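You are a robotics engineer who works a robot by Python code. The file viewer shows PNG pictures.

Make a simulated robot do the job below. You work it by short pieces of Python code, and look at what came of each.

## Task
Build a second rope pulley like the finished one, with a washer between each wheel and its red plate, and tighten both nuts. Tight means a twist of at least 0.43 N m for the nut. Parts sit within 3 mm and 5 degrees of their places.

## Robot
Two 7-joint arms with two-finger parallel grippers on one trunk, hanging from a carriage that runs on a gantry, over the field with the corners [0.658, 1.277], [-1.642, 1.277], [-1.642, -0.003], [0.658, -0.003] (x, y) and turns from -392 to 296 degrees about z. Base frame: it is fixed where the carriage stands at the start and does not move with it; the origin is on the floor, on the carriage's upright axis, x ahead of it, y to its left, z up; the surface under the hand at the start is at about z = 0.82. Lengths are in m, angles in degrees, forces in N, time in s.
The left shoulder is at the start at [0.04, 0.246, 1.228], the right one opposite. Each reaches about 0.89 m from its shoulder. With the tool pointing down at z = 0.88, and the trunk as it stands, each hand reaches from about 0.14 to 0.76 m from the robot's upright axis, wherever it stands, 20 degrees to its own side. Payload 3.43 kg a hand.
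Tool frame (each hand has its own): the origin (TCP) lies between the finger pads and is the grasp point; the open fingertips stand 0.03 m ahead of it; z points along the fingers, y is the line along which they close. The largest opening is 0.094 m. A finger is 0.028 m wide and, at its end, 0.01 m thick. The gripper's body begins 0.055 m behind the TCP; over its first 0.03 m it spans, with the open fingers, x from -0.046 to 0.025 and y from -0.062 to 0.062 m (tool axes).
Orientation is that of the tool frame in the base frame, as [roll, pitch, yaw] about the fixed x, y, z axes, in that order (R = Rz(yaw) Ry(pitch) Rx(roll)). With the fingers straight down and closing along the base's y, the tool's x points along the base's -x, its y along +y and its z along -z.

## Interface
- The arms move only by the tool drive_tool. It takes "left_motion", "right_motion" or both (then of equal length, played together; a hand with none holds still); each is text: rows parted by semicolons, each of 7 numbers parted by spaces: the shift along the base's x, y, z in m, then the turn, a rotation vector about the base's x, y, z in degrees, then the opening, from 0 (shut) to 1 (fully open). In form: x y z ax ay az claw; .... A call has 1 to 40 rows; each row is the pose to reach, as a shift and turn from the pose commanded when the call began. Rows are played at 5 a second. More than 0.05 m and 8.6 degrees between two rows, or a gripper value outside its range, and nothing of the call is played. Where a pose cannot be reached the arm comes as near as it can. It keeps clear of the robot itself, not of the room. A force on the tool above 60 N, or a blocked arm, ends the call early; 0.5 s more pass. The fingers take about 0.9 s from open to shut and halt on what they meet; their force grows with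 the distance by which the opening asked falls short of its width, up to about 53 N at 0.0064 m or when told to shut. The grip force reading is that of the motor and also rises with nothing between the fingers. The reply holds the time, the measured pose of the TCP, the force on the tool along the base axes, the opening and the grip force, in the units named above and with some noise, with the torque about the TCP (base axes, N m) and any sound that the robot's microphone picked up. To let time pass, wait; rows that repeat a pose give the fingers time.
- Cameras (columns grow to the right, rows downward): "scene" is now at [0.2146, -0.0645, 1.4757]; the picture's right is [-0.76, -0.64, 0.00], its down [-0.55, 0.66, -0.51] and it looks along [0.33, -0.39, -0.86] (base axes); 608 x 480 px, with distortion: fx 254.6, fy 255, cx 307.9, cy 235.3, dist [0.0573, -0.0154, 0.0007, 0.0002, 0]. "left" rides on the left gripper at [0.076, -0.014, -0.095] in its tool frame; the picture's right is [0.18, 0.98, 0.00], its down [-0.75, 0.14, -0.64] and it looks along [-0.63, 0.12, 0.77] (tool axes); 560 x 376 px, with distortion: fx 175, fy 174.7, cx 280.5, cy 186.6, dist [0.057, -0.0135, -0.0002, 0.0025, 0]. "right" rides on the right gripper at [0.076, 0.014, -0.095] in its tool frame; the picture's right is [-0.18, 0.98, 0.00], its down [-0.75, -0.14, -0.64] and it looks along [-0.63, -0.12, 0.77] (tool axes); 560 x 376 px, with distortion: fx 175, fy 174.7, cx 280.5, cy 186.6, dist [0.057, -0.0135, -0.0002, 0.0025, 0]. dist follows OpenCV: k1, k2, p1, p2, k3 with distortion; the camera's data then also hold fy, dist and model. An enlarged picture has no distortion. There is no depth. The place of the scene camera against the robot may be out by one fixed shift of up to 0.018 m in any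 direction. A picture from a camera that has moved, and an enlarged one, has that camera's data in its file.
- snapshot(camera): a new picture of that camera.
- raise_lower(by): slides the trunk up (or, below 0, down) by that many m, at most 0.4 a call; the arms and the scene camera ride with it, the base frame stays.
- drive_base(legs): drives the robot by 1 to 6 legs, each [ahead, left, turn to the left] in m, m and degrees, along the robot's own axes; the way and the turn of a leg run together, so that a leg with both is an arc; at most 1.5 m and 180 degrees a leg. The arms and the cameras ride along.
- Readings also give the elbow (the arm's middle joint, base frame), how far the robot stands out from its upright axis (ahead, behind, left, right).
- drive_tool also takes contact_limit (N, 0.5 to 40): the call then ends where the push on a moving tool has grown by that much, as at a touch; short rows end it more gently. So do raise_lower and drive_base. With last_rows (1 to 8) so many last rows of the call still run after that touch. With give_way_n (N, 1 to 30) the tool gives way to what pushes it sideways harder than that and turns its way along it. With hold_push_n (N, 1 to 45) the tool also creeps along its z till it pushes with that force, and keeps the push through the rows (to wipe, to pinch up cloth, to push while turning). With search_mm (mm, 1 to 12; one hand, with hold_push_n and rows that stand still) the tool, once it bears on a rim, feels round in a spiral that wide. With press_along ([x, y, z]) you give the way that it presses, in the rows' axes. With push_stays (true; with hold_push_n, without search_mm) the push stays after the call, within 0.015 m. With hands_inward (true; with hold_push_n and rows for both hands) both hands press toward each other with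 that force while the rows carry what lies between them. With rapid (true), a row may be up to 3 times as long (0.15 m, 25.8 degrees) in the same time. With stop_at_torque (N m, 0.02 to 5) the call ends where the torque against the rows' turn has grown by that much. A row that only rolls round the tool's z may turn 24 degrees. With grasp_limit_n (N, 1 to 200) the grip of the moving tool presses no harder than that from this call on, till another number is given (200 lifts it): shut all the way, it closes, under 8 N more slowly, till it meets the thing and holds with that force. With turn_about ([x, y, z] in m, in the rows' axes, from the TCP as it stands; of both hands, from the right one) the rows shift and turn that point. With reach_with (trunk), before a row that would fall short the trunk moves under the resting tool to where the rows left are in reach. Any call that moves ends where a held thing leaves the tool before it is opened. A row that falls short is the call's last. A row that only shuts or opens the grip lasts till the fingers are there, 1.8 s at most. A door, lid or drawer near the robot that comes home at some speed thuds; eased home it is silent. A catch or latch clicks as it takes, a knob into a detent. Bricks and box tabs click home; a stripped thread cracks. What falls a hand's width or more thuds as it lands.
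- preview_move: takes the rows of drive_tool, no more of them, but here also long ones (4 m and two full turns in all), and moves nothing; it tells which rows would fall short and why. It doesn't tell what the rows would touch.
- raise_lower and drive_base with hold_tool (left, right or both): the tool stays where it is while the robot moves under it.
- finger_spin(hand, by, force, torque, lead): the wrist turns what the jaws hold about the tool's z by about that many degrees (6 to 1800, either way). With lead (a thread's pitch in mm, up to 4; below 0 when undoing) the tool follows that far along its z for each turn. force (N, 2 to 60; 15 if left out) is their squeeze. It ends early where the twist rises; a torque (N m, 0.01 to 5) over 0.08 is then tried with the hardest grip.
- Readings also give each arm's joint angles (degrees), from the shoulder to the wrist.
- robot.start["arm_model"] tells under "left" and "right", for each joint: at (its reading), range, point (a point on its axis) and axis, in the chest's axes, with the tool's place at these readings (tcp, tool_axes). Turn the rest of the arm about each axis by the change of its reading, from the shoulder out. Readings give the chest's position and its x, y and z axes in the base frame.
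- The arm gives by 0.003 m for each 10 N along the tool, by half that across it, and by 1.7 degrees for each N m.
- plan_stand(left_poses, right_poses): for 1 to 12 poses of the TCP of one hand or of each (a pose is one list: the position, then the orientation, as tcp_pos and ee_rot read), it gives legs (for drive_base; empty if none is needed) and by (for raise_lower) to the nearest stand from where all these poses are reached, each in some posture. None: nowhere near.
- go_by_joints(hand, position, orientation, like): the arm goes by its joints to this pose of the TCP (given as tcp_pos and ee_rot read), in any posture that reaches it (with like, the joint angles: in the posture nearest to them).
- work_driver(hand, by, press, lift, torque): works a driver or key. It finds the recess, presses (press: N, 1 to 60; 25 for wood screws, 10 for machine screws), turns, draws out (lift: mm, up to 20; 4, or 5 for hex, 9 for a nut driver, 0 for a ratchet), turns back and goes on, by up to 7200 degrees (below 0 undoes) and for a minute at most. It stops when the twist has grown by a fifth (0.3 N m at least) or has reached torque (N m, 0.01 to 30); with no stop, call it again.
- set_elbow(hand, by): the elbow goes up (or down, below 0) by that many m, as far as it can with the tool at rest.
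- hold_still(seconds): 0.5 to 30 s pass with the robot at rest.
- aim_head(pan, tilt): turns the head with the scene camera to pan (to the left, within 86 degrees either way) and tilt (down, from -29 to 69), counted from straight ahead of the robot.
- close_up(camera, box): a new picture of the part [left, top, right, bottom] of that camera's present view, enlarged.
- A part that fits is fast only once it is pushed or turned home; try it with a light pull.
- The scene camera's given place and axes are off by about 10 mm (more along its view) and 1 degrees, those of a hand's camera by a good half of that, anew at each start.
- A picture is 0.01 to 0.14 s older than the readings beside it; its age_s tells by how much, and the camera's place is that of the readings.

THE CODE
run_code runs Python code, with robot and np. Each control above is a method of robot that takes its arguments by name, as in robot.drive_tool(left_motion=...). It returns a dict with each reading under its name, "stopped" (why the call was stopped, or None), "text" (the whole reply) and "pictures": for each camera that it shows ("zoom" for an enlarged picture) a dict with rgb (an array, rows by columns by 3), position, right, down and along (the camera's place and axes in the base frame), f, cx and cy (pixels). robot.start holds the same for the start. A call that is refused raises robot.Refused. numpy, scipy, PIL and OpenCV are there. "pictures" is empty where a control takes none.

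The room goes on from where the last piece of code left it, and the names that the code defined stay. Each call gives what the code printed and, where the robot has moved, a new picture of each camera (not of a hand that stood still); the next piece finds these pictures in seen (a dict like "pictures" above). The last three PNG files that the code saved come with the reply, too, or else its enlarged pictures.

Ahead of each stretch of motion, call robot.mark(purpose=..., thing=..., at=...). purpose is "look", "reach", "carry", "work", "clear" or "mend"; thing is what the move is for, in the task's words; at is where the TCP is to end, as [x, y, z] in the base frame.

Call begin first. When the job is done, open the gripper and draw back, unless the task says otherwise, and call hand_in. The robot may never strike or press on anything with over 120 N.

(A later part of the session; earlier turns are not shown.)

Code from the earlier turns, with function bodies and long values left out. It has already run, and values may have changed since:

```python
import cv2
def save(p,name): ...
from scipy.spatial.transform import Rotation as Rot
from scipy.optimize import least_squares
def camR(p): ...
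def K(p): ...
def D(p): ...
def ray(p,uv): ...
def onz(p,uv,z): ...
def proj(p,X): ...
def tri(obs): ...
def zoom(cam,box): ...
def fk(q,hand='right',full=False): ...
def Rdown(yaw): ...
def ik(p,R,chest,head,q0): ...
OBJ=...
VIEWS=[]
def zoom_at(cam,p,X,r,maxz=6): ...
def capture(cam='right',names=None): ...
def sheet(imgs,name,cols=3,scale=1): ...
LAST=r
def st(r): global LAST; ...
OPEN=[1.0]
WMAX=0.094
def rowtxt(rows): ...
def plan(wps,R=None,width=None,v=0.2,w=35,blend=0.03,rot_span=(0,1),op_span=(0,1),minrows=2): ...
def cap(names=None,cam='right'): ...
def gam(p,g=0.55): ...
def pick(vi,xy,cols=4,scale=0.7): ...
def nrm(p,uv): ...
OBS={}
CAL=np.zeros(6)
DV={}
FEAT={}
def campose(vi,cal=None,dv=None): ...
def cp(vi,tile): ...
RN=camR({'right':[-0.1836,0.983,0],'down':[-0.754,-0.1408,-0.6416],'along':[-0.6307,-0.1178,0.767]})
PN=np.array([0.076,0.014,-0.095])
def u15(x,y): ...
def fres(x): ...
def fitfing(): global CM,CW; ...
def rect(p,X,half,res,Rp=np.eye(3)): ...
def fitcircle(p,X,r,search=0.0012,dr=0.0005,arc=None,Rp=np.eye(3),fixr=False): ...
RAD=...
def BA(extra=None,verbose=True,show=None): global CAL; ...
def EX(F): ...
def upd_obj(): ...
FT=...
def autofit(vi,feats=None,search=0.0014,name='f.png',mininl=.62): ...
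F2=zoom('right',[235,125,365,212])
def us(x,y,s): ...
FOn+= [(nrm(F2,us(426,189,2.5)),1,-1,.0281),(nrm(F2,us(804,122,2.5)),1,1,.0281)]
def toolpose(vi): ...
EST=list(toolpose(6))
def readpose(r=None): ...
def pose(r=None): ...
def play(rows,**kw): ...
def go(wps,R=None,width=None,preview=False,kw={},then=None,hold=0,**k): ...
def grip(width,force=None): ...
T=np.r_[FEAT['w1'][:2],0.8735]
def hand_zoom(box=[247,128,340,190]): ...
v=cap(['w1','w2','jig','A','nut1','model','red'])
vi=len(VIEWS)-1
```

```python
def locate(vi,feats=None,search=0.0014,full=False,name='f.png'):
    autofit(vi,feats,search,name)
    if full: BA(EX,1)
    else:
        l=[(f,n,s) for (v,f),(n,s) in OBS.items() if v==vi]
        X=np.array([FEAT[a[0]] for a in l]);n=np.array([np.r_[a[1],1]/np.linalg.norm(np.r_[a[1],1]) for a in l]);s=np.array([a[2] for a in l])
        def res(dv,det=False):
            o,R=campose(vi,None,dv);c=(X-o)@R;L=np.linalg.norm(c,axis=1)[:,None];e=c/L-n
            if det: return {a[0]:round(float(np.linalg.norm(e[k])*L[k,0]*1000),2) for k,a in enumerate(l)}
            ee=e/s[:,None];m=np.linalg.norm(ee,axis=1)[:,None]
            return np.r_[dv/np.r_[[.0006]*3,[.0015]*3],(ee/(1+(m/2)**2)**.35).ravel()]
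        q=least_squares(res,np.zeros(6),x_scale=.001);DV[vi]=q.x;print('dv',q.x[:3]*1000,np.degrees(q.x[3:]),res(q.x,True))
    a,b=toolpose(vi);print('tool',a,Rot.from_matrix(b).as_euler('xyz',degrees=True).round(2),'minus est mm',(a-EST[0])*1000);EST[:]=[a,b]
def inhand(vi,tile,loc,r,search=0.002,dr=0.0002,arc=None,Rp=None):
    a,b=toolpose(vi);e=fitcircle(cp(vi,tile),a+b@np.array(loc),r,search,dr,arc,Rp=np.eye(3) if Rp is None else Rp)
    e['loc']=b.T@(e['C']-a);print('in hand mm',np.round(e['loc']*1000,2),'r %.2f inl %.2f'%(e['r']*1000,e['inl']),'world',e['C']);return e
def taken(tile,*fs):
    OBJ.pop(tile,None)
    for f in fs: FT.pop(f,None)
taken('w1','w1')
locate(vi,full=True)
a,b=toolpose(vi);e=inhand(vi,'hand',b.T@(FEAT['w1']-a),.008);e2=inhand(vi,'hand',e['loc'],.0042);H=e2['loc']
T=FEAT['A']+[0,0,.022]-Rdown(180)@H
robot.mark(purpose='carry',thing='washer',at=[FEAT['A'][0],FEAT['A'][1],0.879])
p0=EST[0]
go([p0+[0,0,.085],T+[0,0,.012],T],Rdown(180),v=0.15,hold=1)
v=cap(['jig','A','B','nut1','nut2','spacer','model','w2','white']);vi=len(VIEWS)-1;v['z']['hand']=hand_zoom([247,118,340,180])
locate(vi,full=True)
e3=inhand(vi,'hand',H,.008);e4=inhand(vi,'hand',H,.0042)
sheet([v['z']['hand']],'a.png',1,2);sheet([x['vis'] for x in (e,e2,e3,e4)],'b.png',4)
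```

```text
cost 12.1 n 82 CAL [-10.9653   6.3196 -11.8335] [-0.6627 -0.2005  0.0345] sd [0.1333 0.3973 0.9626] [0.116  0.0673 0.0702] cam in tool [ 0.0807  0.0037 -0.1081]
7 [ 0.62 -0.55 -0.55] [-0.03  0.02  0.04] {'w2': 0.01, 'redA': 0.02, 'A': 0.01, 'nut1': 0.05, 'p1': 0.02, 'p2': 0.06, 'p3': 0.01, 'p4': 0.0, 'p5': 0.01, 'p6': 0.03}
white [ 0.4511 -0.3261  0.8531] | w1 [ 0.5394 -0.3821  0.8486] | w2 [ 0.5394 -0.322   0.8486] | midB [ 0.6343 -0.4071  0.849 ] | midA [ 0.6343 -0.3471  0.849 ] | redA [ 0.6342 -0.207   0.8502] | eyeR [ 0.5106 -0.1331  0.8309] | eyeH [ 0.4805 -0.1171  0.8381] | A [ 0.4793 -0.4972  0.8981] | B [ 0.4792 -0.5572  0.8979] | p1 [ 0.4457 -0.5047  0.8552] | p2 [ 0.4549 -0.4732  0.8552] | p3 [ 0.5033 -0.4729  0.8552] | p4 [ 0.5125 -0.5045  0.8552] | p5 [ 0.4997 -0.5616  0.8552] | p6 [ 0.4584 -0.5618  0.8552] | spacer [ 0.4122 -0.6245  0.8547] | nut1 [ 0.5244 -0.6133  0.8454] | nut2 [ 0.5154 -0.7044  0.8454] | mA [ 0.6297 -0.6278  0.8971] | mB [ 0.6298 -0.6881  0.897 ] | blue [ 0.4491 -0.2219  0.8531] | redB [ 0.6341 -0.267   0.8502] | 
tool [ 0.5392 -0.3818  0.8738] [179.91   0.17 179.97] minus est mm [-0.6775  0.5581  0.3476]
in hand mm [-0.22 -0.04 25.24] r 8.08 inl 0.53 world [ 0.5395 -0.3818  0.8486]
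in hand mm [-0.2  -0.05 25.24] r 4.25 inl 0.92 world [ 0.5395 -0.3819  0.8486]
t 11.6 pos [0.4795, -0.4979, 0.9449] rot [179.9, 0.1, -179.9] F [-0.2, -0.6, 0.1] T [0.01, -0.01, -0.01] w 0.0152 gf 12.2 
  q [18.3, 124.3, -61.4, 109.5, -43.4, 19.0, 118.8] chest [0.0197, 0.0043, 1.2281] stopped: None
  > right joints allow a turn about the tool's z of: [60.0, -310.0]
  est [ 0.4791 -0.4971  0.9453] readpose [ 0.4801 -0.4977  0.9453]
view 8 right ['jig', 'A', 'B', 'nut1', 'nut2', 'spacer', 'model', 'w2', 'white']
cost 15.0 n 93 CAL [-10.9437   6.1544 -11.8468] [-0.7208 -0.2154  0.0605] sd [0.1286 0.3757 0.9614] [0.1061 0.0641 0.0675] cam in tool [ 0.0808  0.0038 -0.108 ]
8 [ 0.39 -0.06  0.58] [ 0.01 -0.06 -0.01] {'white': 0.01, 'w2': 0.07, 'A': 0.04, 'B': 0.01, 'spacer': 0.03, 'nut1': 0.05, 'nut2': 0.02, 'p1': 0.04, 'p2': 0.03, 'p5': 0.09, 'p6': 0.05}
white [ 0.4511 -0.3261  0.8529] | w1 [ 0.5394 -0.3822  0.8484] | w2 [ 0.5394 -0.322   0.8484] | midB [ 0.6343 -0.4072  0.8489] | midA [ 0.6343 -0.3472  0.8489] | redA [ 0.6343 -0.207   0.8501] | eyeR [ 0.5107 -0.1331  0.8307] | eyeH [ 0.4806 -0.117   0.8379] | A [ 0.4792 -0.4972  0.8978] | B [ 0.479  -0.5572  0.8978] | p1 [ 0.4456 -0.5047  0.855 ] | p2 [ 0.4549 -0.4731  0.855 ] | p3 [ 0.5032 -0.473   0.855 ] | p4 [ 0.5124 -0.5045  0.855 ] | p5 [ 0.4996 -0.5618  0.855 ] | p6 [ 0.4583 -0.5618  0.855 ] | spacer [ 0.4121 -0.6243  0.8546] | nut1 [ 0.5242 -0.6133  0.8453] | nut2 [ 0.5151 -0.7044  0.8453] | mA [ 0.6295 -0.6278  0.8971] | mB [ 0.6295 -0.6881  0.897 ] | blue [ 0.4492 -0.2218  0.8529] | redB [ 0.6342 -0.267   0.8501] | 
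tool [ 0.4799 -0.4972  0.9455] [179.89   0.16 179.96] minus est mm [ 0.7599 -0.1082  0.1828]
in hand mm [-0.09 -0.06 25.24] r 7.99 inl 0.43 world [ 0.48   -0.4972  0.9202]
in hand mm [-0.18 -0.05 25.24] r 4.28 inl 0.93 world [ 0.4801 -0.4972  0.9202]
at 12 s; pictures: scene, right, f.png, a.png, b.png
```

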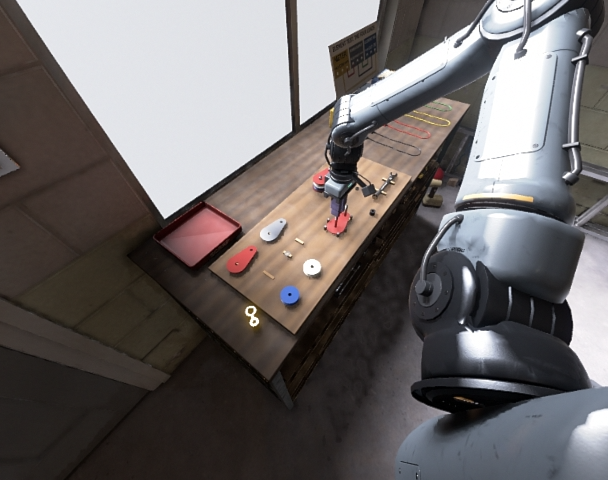

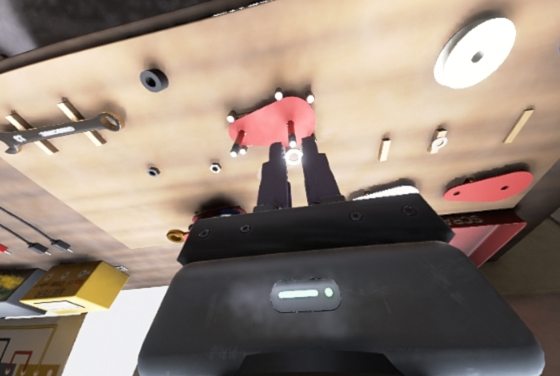

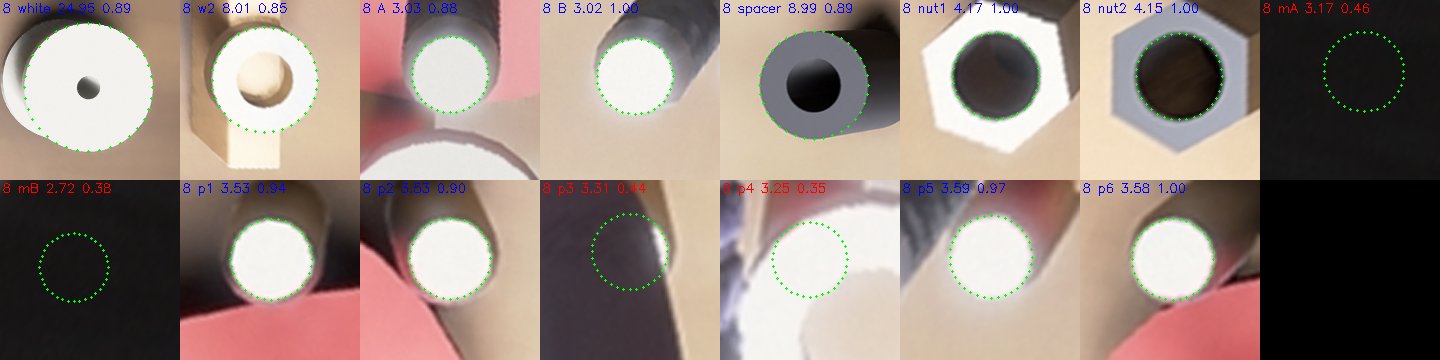

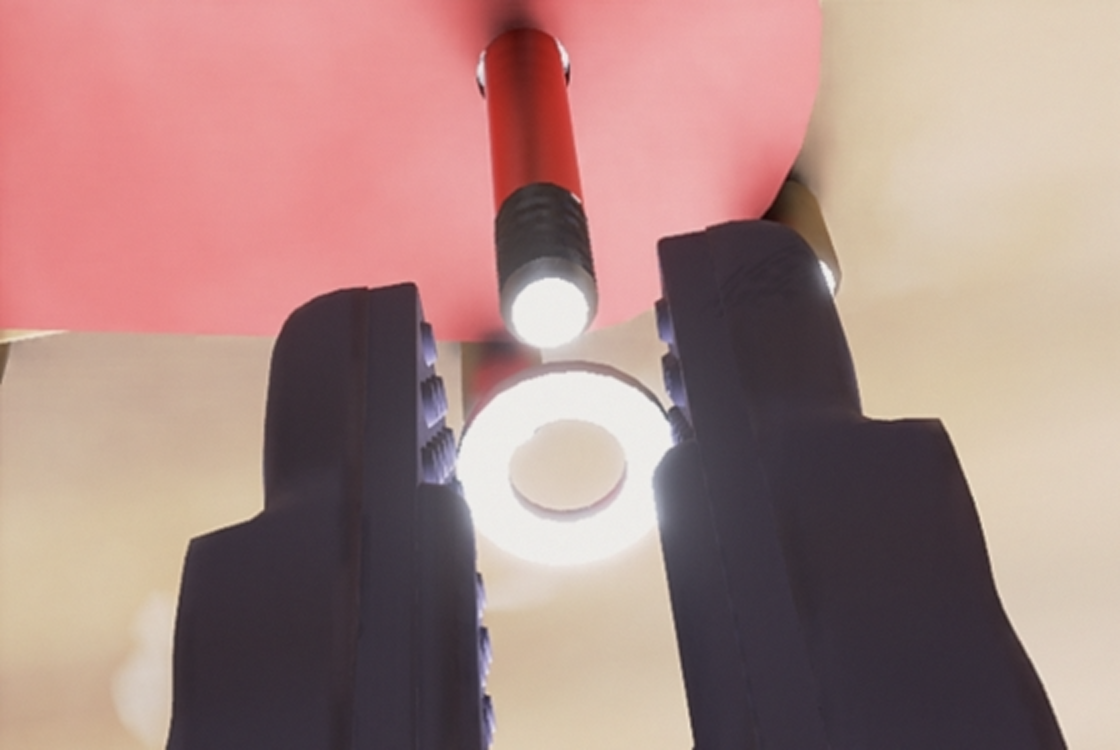

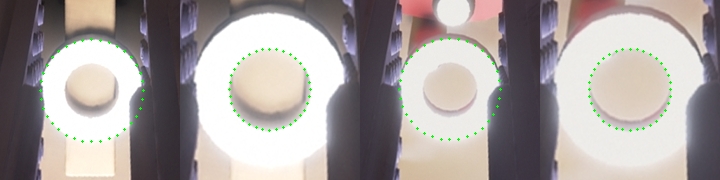

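```python
p=cp(vi,'hand');o,d=ray(p,us(523.5,68,2));t=(FEAT['A'][0]-o[0])/d[0];print('plate hole',o+t*d)
H=e4['loc']
T=FEAT['A']+[0,0,.003]-Rdown(180)@H
go([T+[0,0,.008],T],Rdown(180),v=0.05,blend=.005,hold=1)
JIG=['jig','B','nut1','nut2','spacer','w2','white']
def look(names,box=[247,118,340,180],feats=None,full=False,search=.0014):
    global v,vi
    v=cap([n for n in names if n in OBJ]);vi=len(VIEWS)-1;v['z']['hand']=hand_zoom(box);locate(vi,feats,search,full);sheet([v['z']['hand']],'a.png',1,2)
look(JIG)
e4=inhand(vi,'hand',H,.0042);print((e4['C']-FEAT['A'])*1000)
```

```text
plate hole [ 0.4792 -0.4971  0.8463]
t 12.4 pos [0.4784, -0.4964, 0.9248] rot [-179.8, -0.4, 179.9] F [0.3, 0.2, -1.1] T [-0.01, -0.01, 0.0] w 0.0152 gf 12.5 
  q [17.5, 121.8, -62.1, 108.8, -42.8, 16.9, 118.9] chest [0.0197, 0.0043, 1.2281] stopped: None
  > right joints allow a turn about the tool's z of: [60.0, -320.0]
  est [ 0.479  -0.4972  0.926 ] readpose [ 0.479  -0.4964  0.9253]
view 9 right ['jig', 'B', 'nut1', 'nut2', 'spacer', 'w2', 'white']
dv [-0.5065  0.0177  0.3271] [ 0.0181 -0.038   0.0211] {'white': 0.05, 'w2': 0.1, 'B': 0.03, 'spacer': 0.01, 'nut1': 0.05, 'nut2': 0.02, 'p1': 0.03, 'p2': 0.03, 'p5': 0.08, 'p6': 0.03}
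tool [ 0.4784 -0.4964  0.925 ] [-179.8    -0.35  179.93] minus est mm [-0.5725  0.7723 -1.0098]
in hand mm [-0.17 -0.05 25.24] r 4.26 inl 0.96 world [ 0.4784 -0.4965  0.8998]
[-0.729   0.6816  1.9899]
at 12 s; pictures: scene, right, f.png, a.png
```

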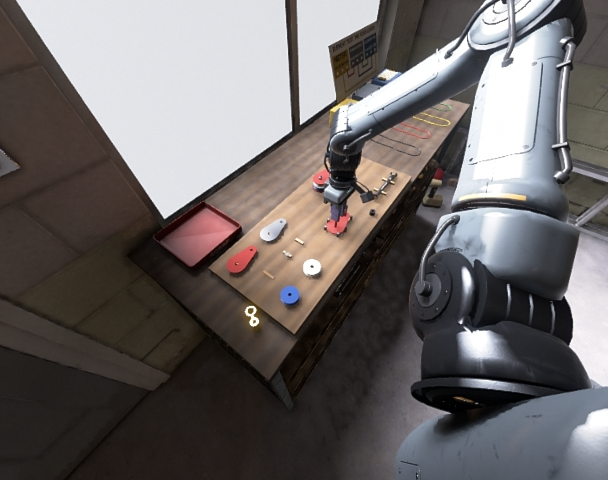

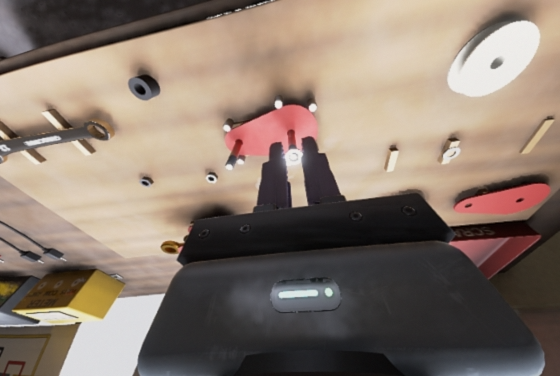

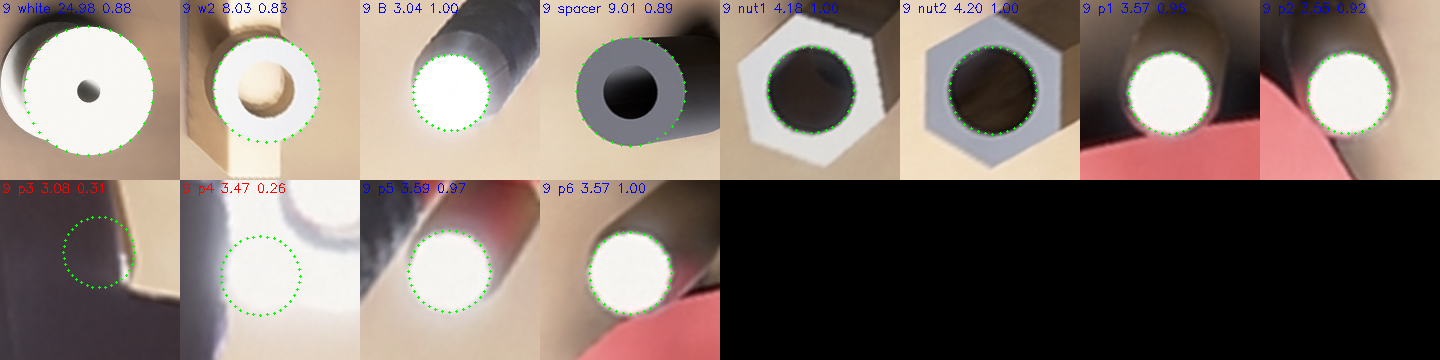

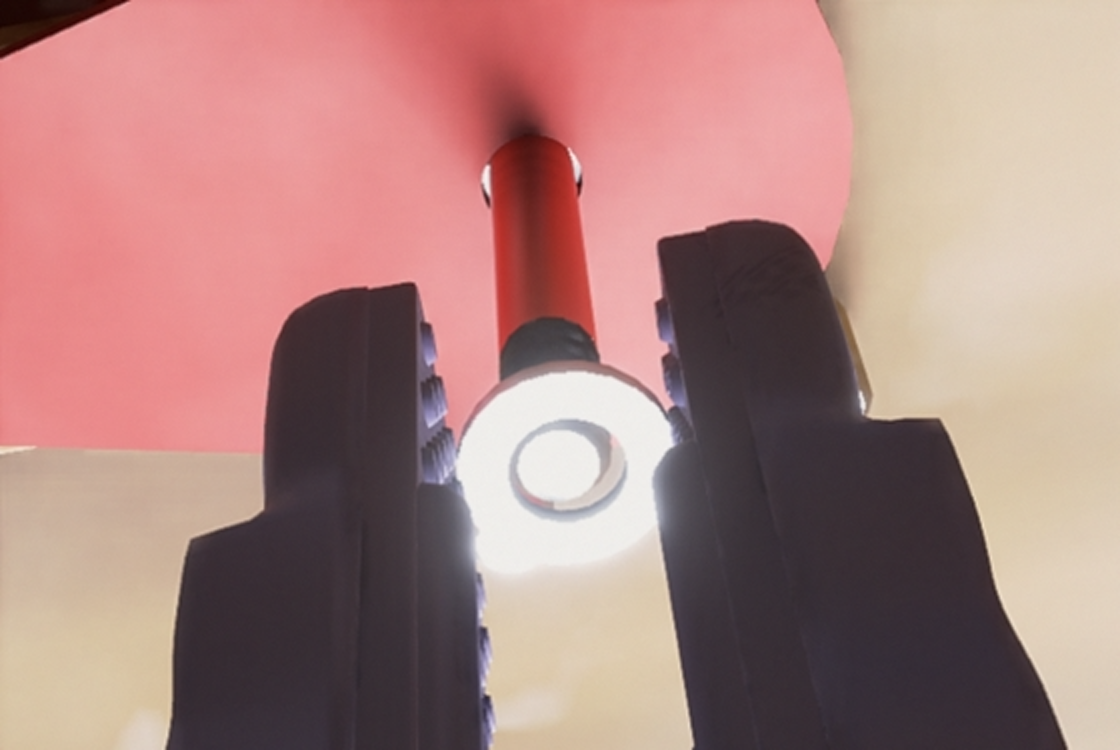

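```python
def slide(dxy,dz,first=(-.0002,-.001,-.0025,-.0045,-.007),step=.005,limit=4,**kw):
    zs=[z for z in first if z>dz];z=zs[-1] if zs else 0
    while z-step>dz+.003: z-=step;zs.append(z)
    if z>dz+.003: zs.append(dz+.002)
    zs.append(dz)
    return play([[dxy[0],dxy[1],z,0,0,0,OPEN[0]] for z in zs],contact_limit=limit,**kw)
slide((FEAT['A']-e4['C'])[:2],0.877-EST[0][2])
look(JIG+['A'])
e4=inhand(vi,'hand',H,.008);print((e4['C']-FEAT['A'])*1000)
```

```text
t 15.7 pos [0.4794, -0.498, 0.8778] rot [-179.8, -0.3, -180.0] F [-0.4, -0.2, -0.6] T [0.0, 0.0, 0.04] w 0.0152 gf 12.0 
  q [16.1, 115.6, -64.4, 105.4, -40.3, 12.9, 118.2] chest [0.0197, 0.0044, 1.2281] stopped: None
  > right joints allow a turn about the tool's z of: [60.0, -330.0]
  est [ 0.4791 -0.4971  0.877 ] readpose [ 0.4802 -0.4981  0.878 ]
view 10 right ['jig', 'B', 'nut1', 'nut2', 'spacer', 'w2', 'A']
dv [-0.8636 -0.27    0.6838] [-0.0358 -0.043  -0.0343] {'w2': 0.07, 'A': 0.21, 'B': 0.13, 'spacer': 0.04, 'nut1': 0.06, 'nut2': 0.04, 'p1': 0.09, 'p2': 0.03, 'p5': 0.06, 'p6': 0.05}
tool [ 0.4799 -0.4977  0.8777] [-179.77   -0.3   179.93] minus est mm [ 0.8111 -0.5648  0.748 ]
in hand mm [-0.2  -0.05 25.24] r 8.06 inl 0.54 world [ 0.48   -0.4978  0.8525]
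[  0.8628  -0.5849 -45.2879]
at 16 s; pictures: scene, right, f.png, a.png
```

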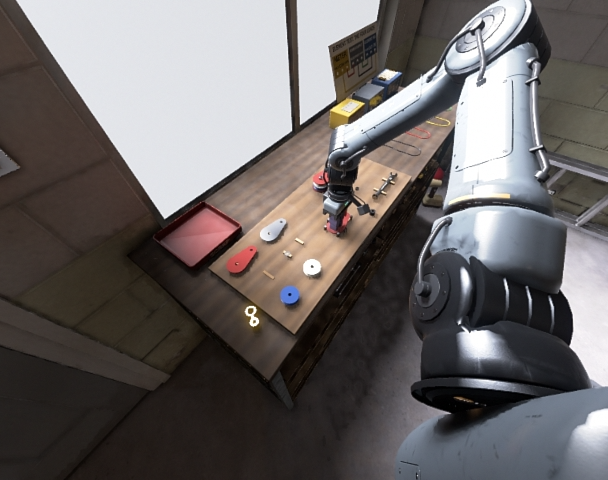

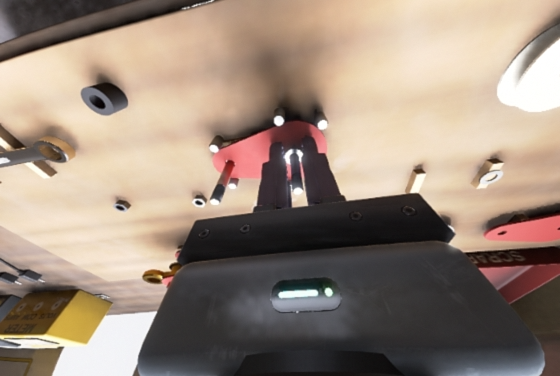

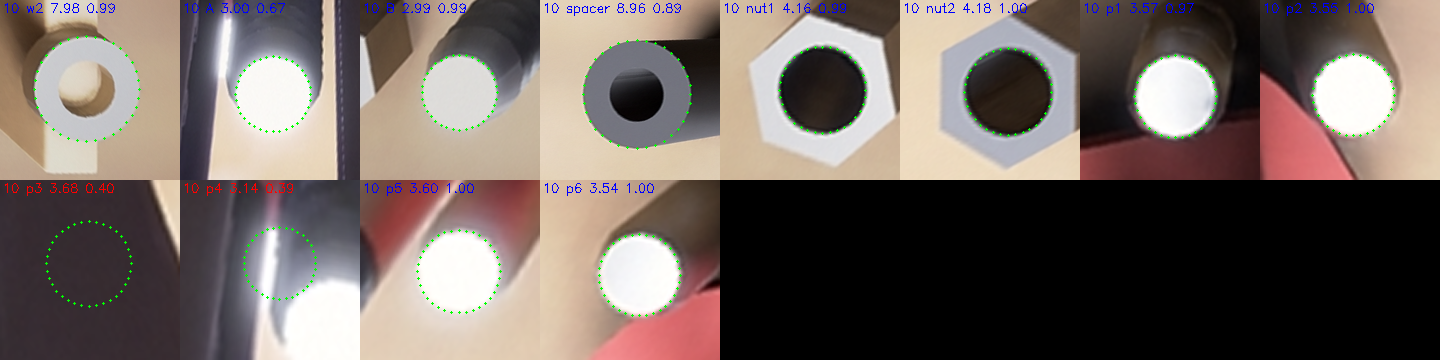

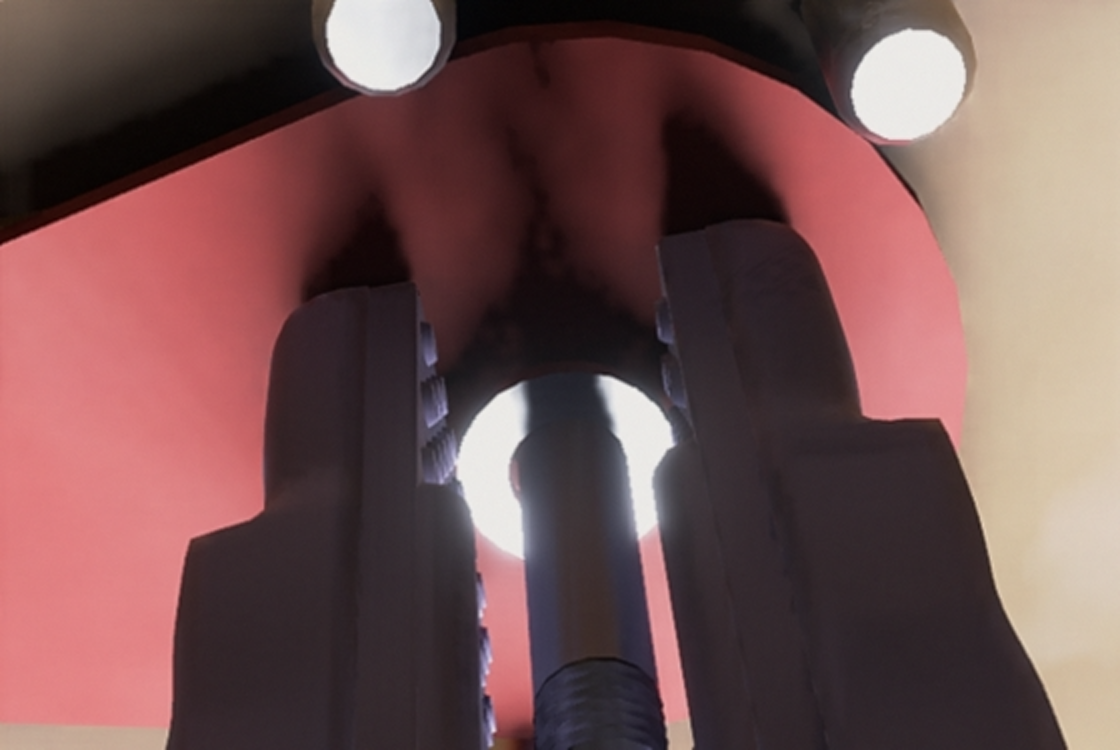

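```python
p0=EST[0].copy()
robot.mark(purpose='clear',thing='washer',at=list(p0+[0,0,.065]))
grip(0.026)
T=np.r_[FEAT['blue'][:2],0.905]
robot.mark(purpose='reach',thing='blue wheel',at=[T[0],T[1],0.87])
args=([p0+[0,0,.09],np.r_[T[:2],0.95],T],Rdown(200),0.066);kk=dict(rot_span=(.2,.9),op_span=(.2,.7),v=0.22)
go(*args,preview=True,**kk)
```

```text
t 16.5 pos [0.4794, -0.498, 0.8778] rot [-179.8, -0.3, 179.9] F [0.5, -0.2, 0.2] T [0.04, 0.0, 0.01] w 0.0263 gf 0.1 
  q [16.1, 115.6, -64.4, 105.4, -40.3, 12.9, 118.2] chest [0.0197, 0.0043, 1.2281] stopped: None
  > right_mean force: [0.19, 0.2, -0.13]
  > right joints allow a turn about the tool's z of: [60.0, -330.0]
  est [ 0.4799 -0.4977  0.8777] readpose [ 0.4802 -0.4982  0.878 ]
12 every row is in reach
at 17 s; pictures: scene, right
```

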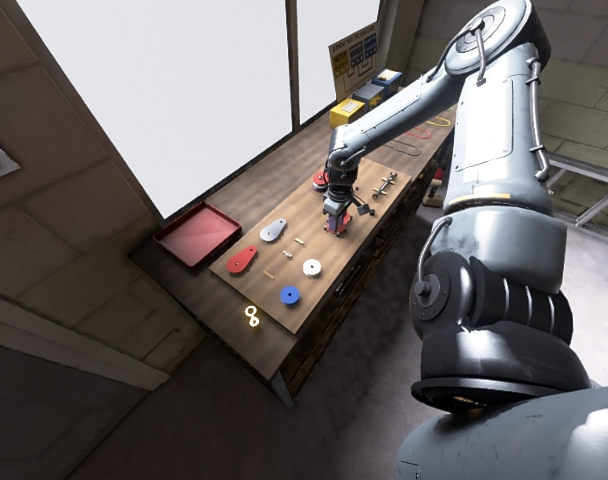

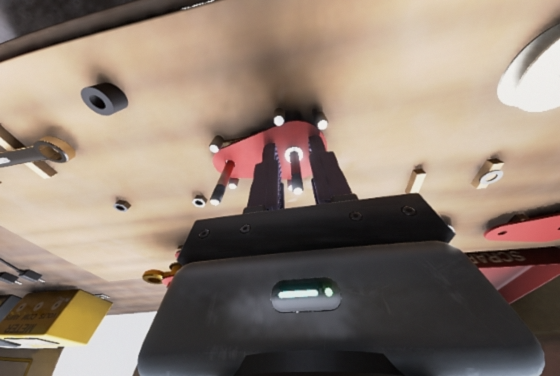

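```python
go(*args,hold=1,**kk)
look(['blue','white','w2','eye','red','mid','jig'],[215,90,385,204],full=True)
sheet([v['z']['eye']],'b.png',1,2)
z=zoom_at('scene',robot.snapshot(camera='scene')['pictures']['scene'],[0.46,-0.52,0.86],.04);sheet([v['z']['hand'],z],'a.png',2,1.3)
```

```text
t 19.4 pos [0.4478, -0.2226, 0.9039] rot [-179.9, 0.1, -159.8] F [0.8, -0.2, -0.3] T [0.02, -0.01, -0.01] w 0.066 gf 0.1 
  q [-29.3, 108.2, 6.2, 134.9, -61.7, -5.1, 144.2] chest [0.0197, 0.0043, 1.2283] stopped: None
  > right joints allow a turn about the tool's z of: [30.0, -320.0]
  est [ 0.4492 -0.2218  0.905 ] readpose [ 0.4485 -0.2221  0.9043]
view 11 right ['blue', 'white', 'w2', 'eye', 'red', 'mid']
cost 22.2 n 117 CAL [-10.9993   5.9355 -11.5037] [-0.7804 -0.1749  0.0361] sd [0.1205 0.3538 0.9476] [0.0967 0.0583 0.0613] cam in tool [ 0.0808  0.0037 -0.1076]
11 [ 0.26  0.9  -0.11] [0.06 0.   0.04] {'blue': 0.01, 'white': 0.02, 'w2': 0.05, 'midB': 0.02}
white [ 0.4514 -0.3262  0.8525] | w1 [ 0.5397 -0.3822  0.8481] | w2 [ 0.5396 -0.3221  0.8481] | midB [ 0.6347 -0.4071  0.8486] | midA [ 0.6347 -0.3471  0.8486] | redA [ 0.6345 -0.2071  0.8498] | eyeR [ 0.5109 -0.1332  0.8303] | eyeH [ 0.4808 -0.1171  0.8374] | A [ 0.4796 -0.4973  0.8975] | B [ 0.4794 -0.5571  0.8976] | p1 [ 0.4461 -0.5047  0.8547] | p2 [ 0.4553 -0.4732  0.8547] | p3 [ 0.5036 -0.473   0.8547] | p4 [ 0.5128 -0.5046  0.8547] | p5 [ 0.5001 -0.5618  0.8546] | p6 [ 0.4588 -0.5618  0.8547] | spacer [ 0.4126 -0.6244  0.8541] | nut1 [ 0.5247 -0.6132  0.845 ] | nut2 [ 0.5157 -0.7043  0.845 ] | mA [ 0.6299 -0.6277  0.8968] | mB [ 0.63   -0.6879  0.8968] | blue [ 0.4494 -0.222   0.8525] | redB [ 0.6344 -0.267   0.8498] | 
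tool [ 0.4483 -0.2213  0.9047] [-179.9     0.19 -159.76] minus est mm [-0.9475  0.5589 -0.3236]
at 19 s; pictures: scene, right, f.png, b.png, a.png
```

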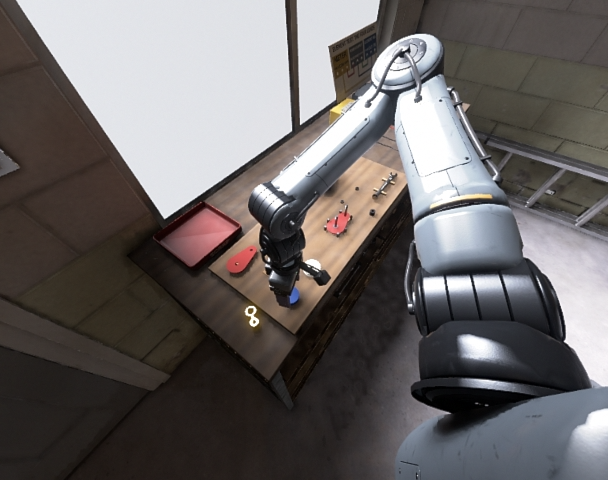

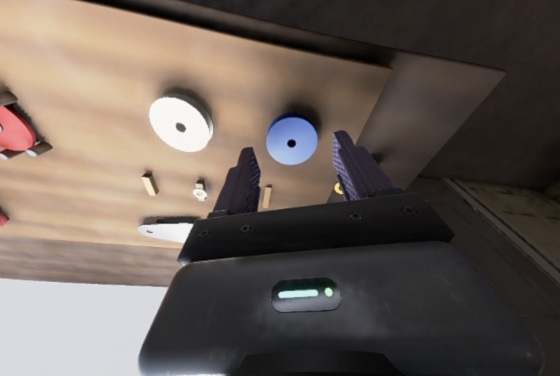

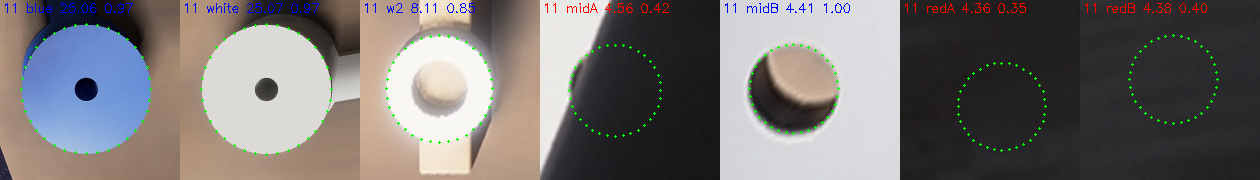

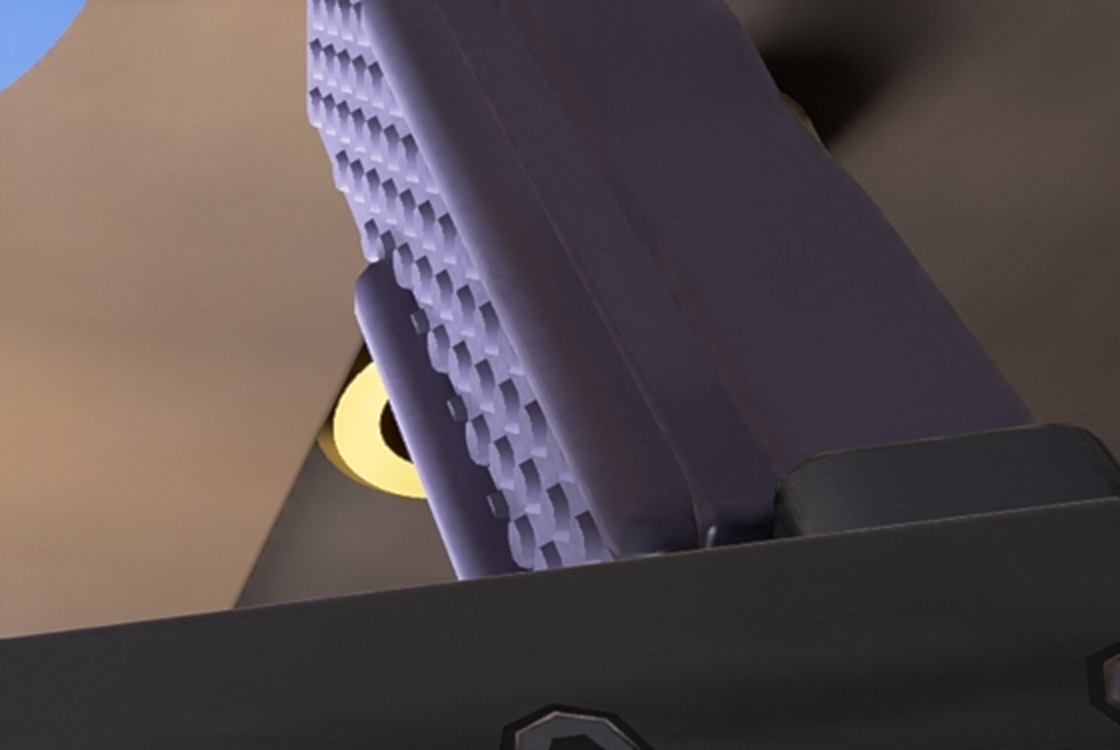

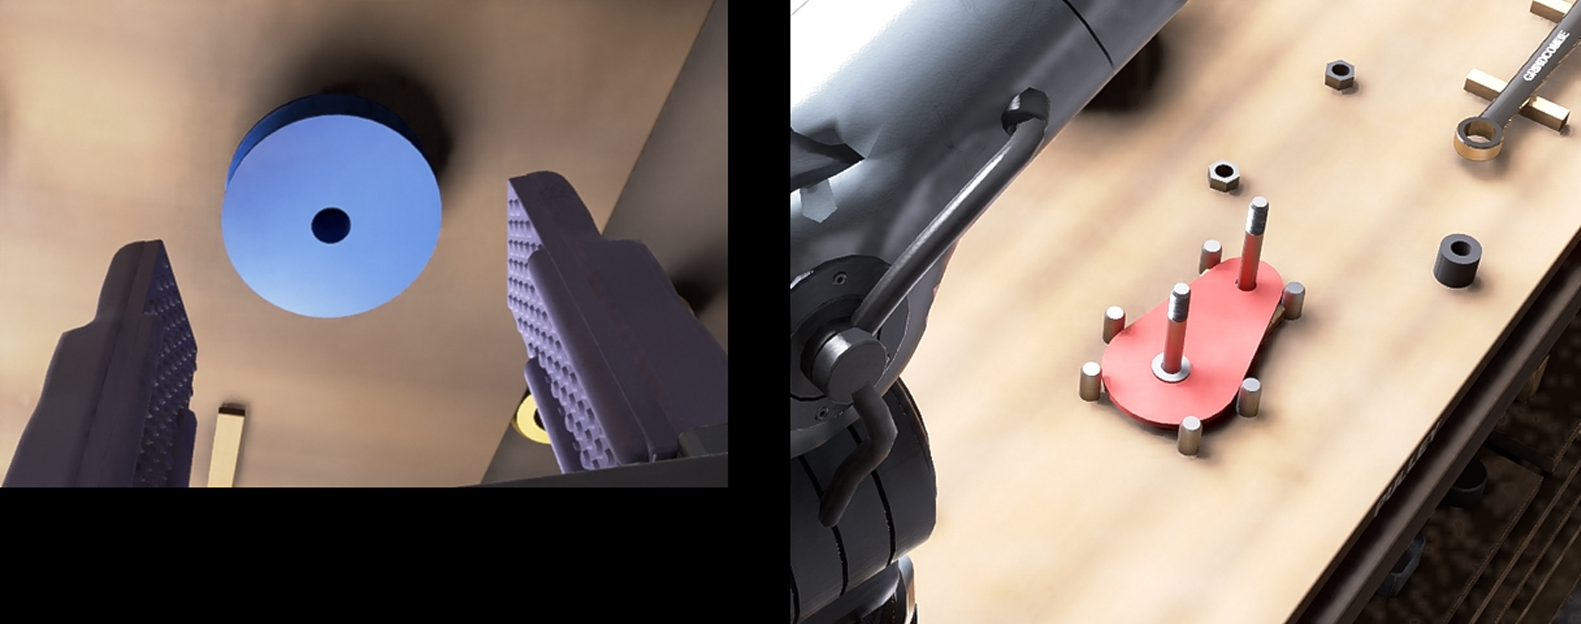

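```python
T=np.r_[FEAT['blue'][:2],0.8693]
go([T],Rdown(200),width=0.058,v=0.04,kw=dict(contact_limit=4))
if not LAST['stopped']:
    grip(0,25)
    taken('blue','blue')
    look(['white','w2','eye','mid'],[230,112,360,199])
    a,b=toolpose(vi);e=inhand(vi,'hand',b.T@(FEAT['blue']-a),.0044);H=e['loc']
    sheet([v['z']['eye']],'b.png',1,2)
```

```text
t 21.6 pos [0.4501, -0.225, 0.8691] rot [-179.8, 0.2, -160.3] F [0.8, 0.5, 1.2] T [0.03, -0.01, -0.01] w 0.057 gf 0.1 
  q [-39.9, 109.6, 9.0, 131.7, -55.6, -9.0, 142.8] chest [0.0197, 0.0043, 1.2283] stopped: None
  > right joints allow a turn about the tool's z of: [30.0, -320.0]
  est [ 0.4494 -0.222   0.8693] readpose [ 0.4504 -0.2239  0.8695]
t 22.6 pos [0.4503, -0.2249, 0.8692] rot [179.8, 0.1, -160.3] F [0.3, 0.7, -0.7] T [0.0, -0.02, -0.02] w 0.0484 gf 25.0 
  q [-39.4, 109.2, 8.7, 131.6, -55.6, -8.6, 142.3] chest [0.0197, 0.0043, 1.2283] stopped: None
  > right_mean force: [-0.02, -0.05, -0.09]
  > right joints allow a turn about the tool's z of: [30.0, -320.0]
  est [ 0.4494 -0.222   0.8693] readpose [ 0.4504 -0.2237  0.8697]
view 12 right ['white', 'w2', 'eye', 'mid']
dv [ 0.3074  1.1565 -0.4396] [ 0.0441 -0.0161 -0.0013] {'white': 0.04, 'w2': 0.04, 'midB': 0.07}
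tool [ 0.4496 -0.2224  0.87  ] [ 179.72    0.01 -160.23] minus est mm [ 0.2111 -0.3352  0.7154]
in hand mm [-0.14 -0.06 17.54] r 4.45 inl 1.00 world [ 0.4497 -0.2223  0.8525]
at 23 s; pictures: scene, right, f.png, a.png, b.png
```

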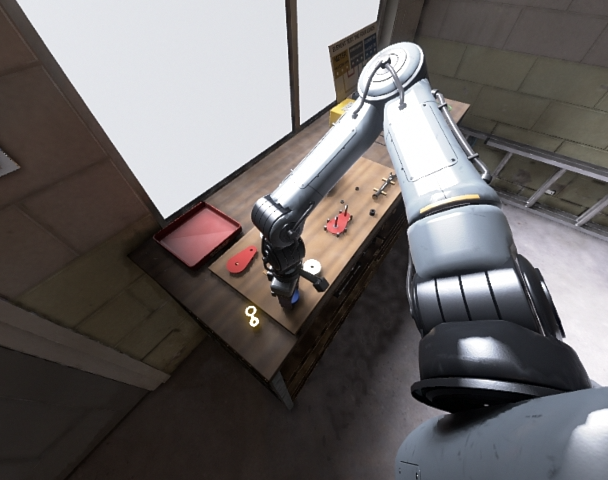

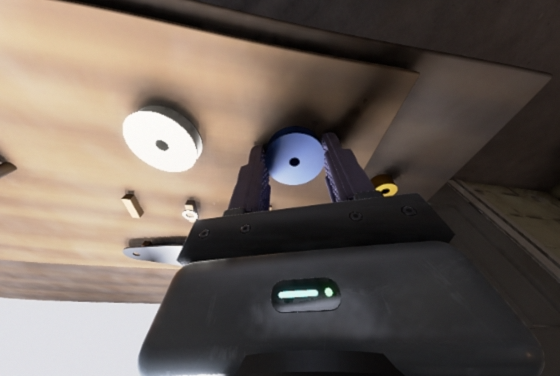

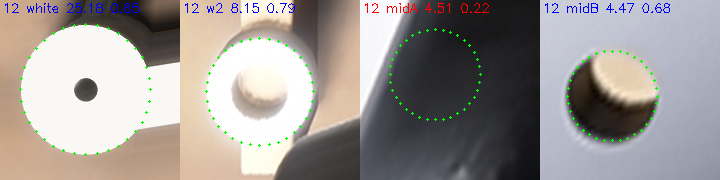

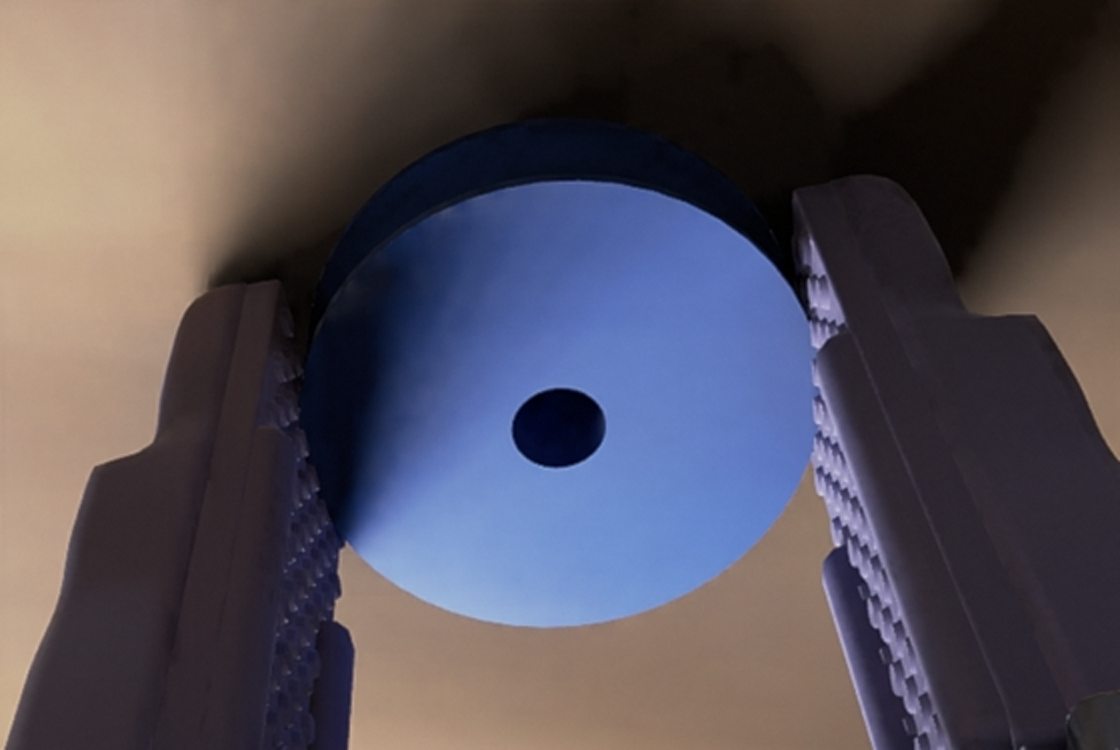

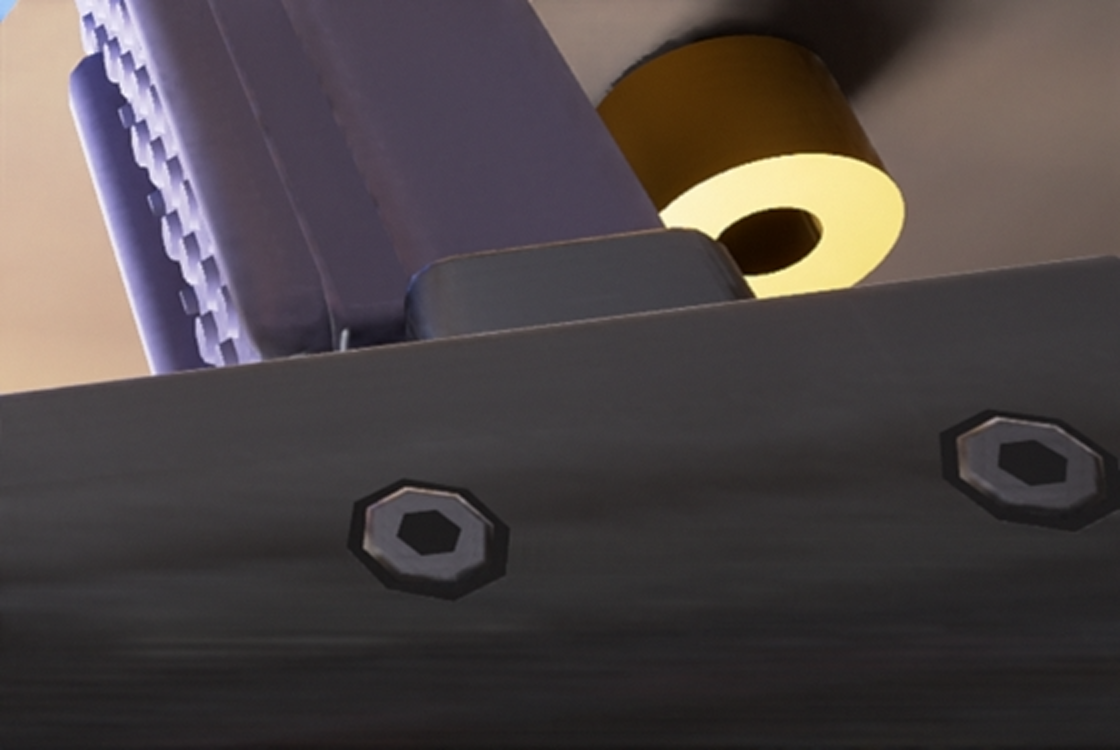

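```python
HB=H+[0,0,.0144]
T=FEAT['A']+[0,0,.005]-Rdown(180)@HB
robot.mark(purpose='carry',thing='blue wheel',at=[FEAT['A'][0],FEAT['A'][1],0.880])
p0=EST[0]
go([p0+[0,0,.085],T+[0,0,.03],T],Rdown(180),v=0.18,hold=1,rot_span=(.25,.85),blend=.04)
look(JIG,[230,112,360,199])
e=inhand(vi,'hand',H,.0044);a,b=toolpose(vi);Pb=a+b@(e['loc']+[0,0,.0144]);print((Pb-FEAT['A'])*1000)
```

```text
t 24.0 pos [0.4507, -0.2368, 0.9439] rot [179.9, -0.3, -160.3] F [-0.1, -0.6, 0.0] T [0.02, -0.01, 0.0] w 0.0305 gf 0.1 
  q [-9.7, 106.8, -4.4, 136.5, -68.2, 1.5, 142.8] chest [0.0198, 0.0043, 1.2286] stopped: stopped in row 4 (right hand): the held thing left the tool; the commanded pose is now the measured one
  > right joints allow a turn about the tool's z of: [30.0, -320.0]
  > stopped in row 4 (right hand): the held thing left the tool; the commanded pose is now the measured one
  est [ 0.4518 -0.2362  0.9451] readpose [ 0.4518 -0.2362  0.9451]
view 13 right ['w2', 'white']
dv [ 0.0063 -0.3389  0.4586] [-0.0351 -0.0414 -0.0278] {'white': 0.03, 'w2': 0.05}
tool [ 0.451  -0.2352  0.9459] [-179.99   -0.28 -160.24] minus est mm [-0.786   0.9745  0.7872]
in hand mm [-1.78 -0.81 17.54] r 4.29 inl 0.46 world [ 0.4529 -0.2354  0.9283]
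[-26.713  261.8527  16.4838]
at 24 s; pictures: scene, right, f.png, a.png
```

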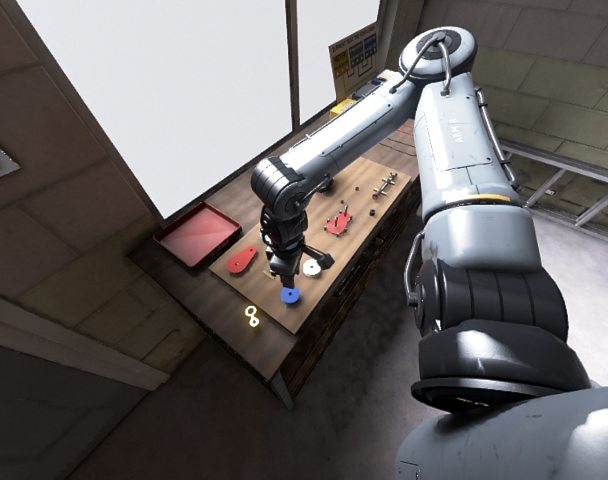

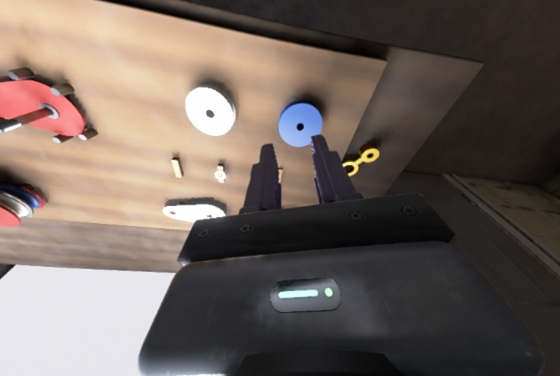

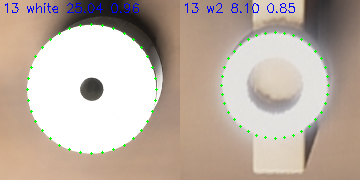

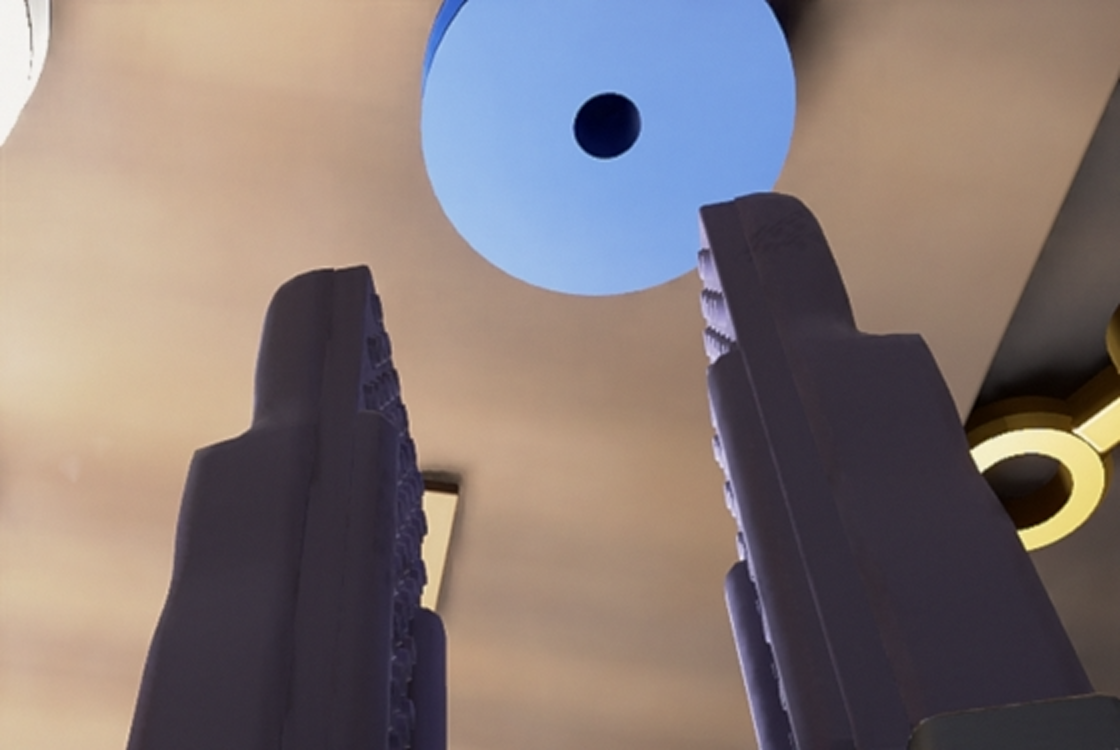

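```python
print(LAST['text'])
p=VIEWS[vi]['full']
v['z']['blue']=zoom_at('right',p,FEAT['blue'],.035);v['z']['eye']=zoom_at('right',p,OBJ['eye'][0],.035)
e=fitcircle(cp(vi,'blue'),FEAT['blue'],.025,.012,.0003);print(e['C'],e['r'],e['inl'])
e2=fitcircle(cp(vi,'blue'),e['C'],.0044,.001,.0003);print(e2['C'],e2['r'],e2['inl'])
sheet([gam(v['z']['blue'],.7),v['z']['eye'],VIEWS[9]['z']['white'],VIEWS[12]['z']['white']],'a.png',2,1.4)
```

```text
clock: 24.0
left_tcp_pos: [0.5008, 0.222, 1.1868]
left_ee_rot: [180.0, 0.0, -155.0]
left_ft_force: [0.7, 0.2, -0.2]
left_ft_torque: [0.04, 0.02, 0.01]
left_gripper_width: 0.0942
left_finger_force: 0.1
left_joint angles: [129.1, -3.3, -115.1, 66.1, -83.6, 46.2, 153.1]
left_elbow: [0.215, 0.3149, 1.4324]
right_tcp_pos: [0.4507, -0.2368, 0.9439]
right_ee_rot: [179.9, -0.3, -160.3]
right_ft_force: [-0.1, -0.6, 0.0]
right_ft_torque: [0.02, -0.01, 0.0]
right_gripper_width: 0.0305
right_finger_force: 0.1
right_joint angles: [-9.7, 106.8, -4.4, 136.5, -68.2, 1.5, 142.8]
right_elbow: [0.3392, -0.4737, 1.3176]
right joints allow a turn about the tool's z of: [30.0, -320.0]
trunk travel left (down, up): [-0.542, 0.239]
robot x, y, heading: [0.0201, 0.0065, 24.9]
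stands out: [0.581, 0.094, 0.31, 0.653]
chest position: [0.0198, 0.0043, 1.2286]
chest axes: [[0.9061, 0.423, 0.0], [-0.423, 0.9061, -0.0001], [-0.0001, 0.0, 1.0]]
head pan, tilt: [-80.1, 52.1]
stopped in row 4 (right hand): the held thing left the tool; the commanded pose is now the measured one
[ 0.4498 -0.2244  0.8525] 0.02513625998873077 0.8333333333333334
[ 0.4498 -0.2244  0.8525] 0.004470162894367211 1.0
at 25 s; pictures: a.png
```

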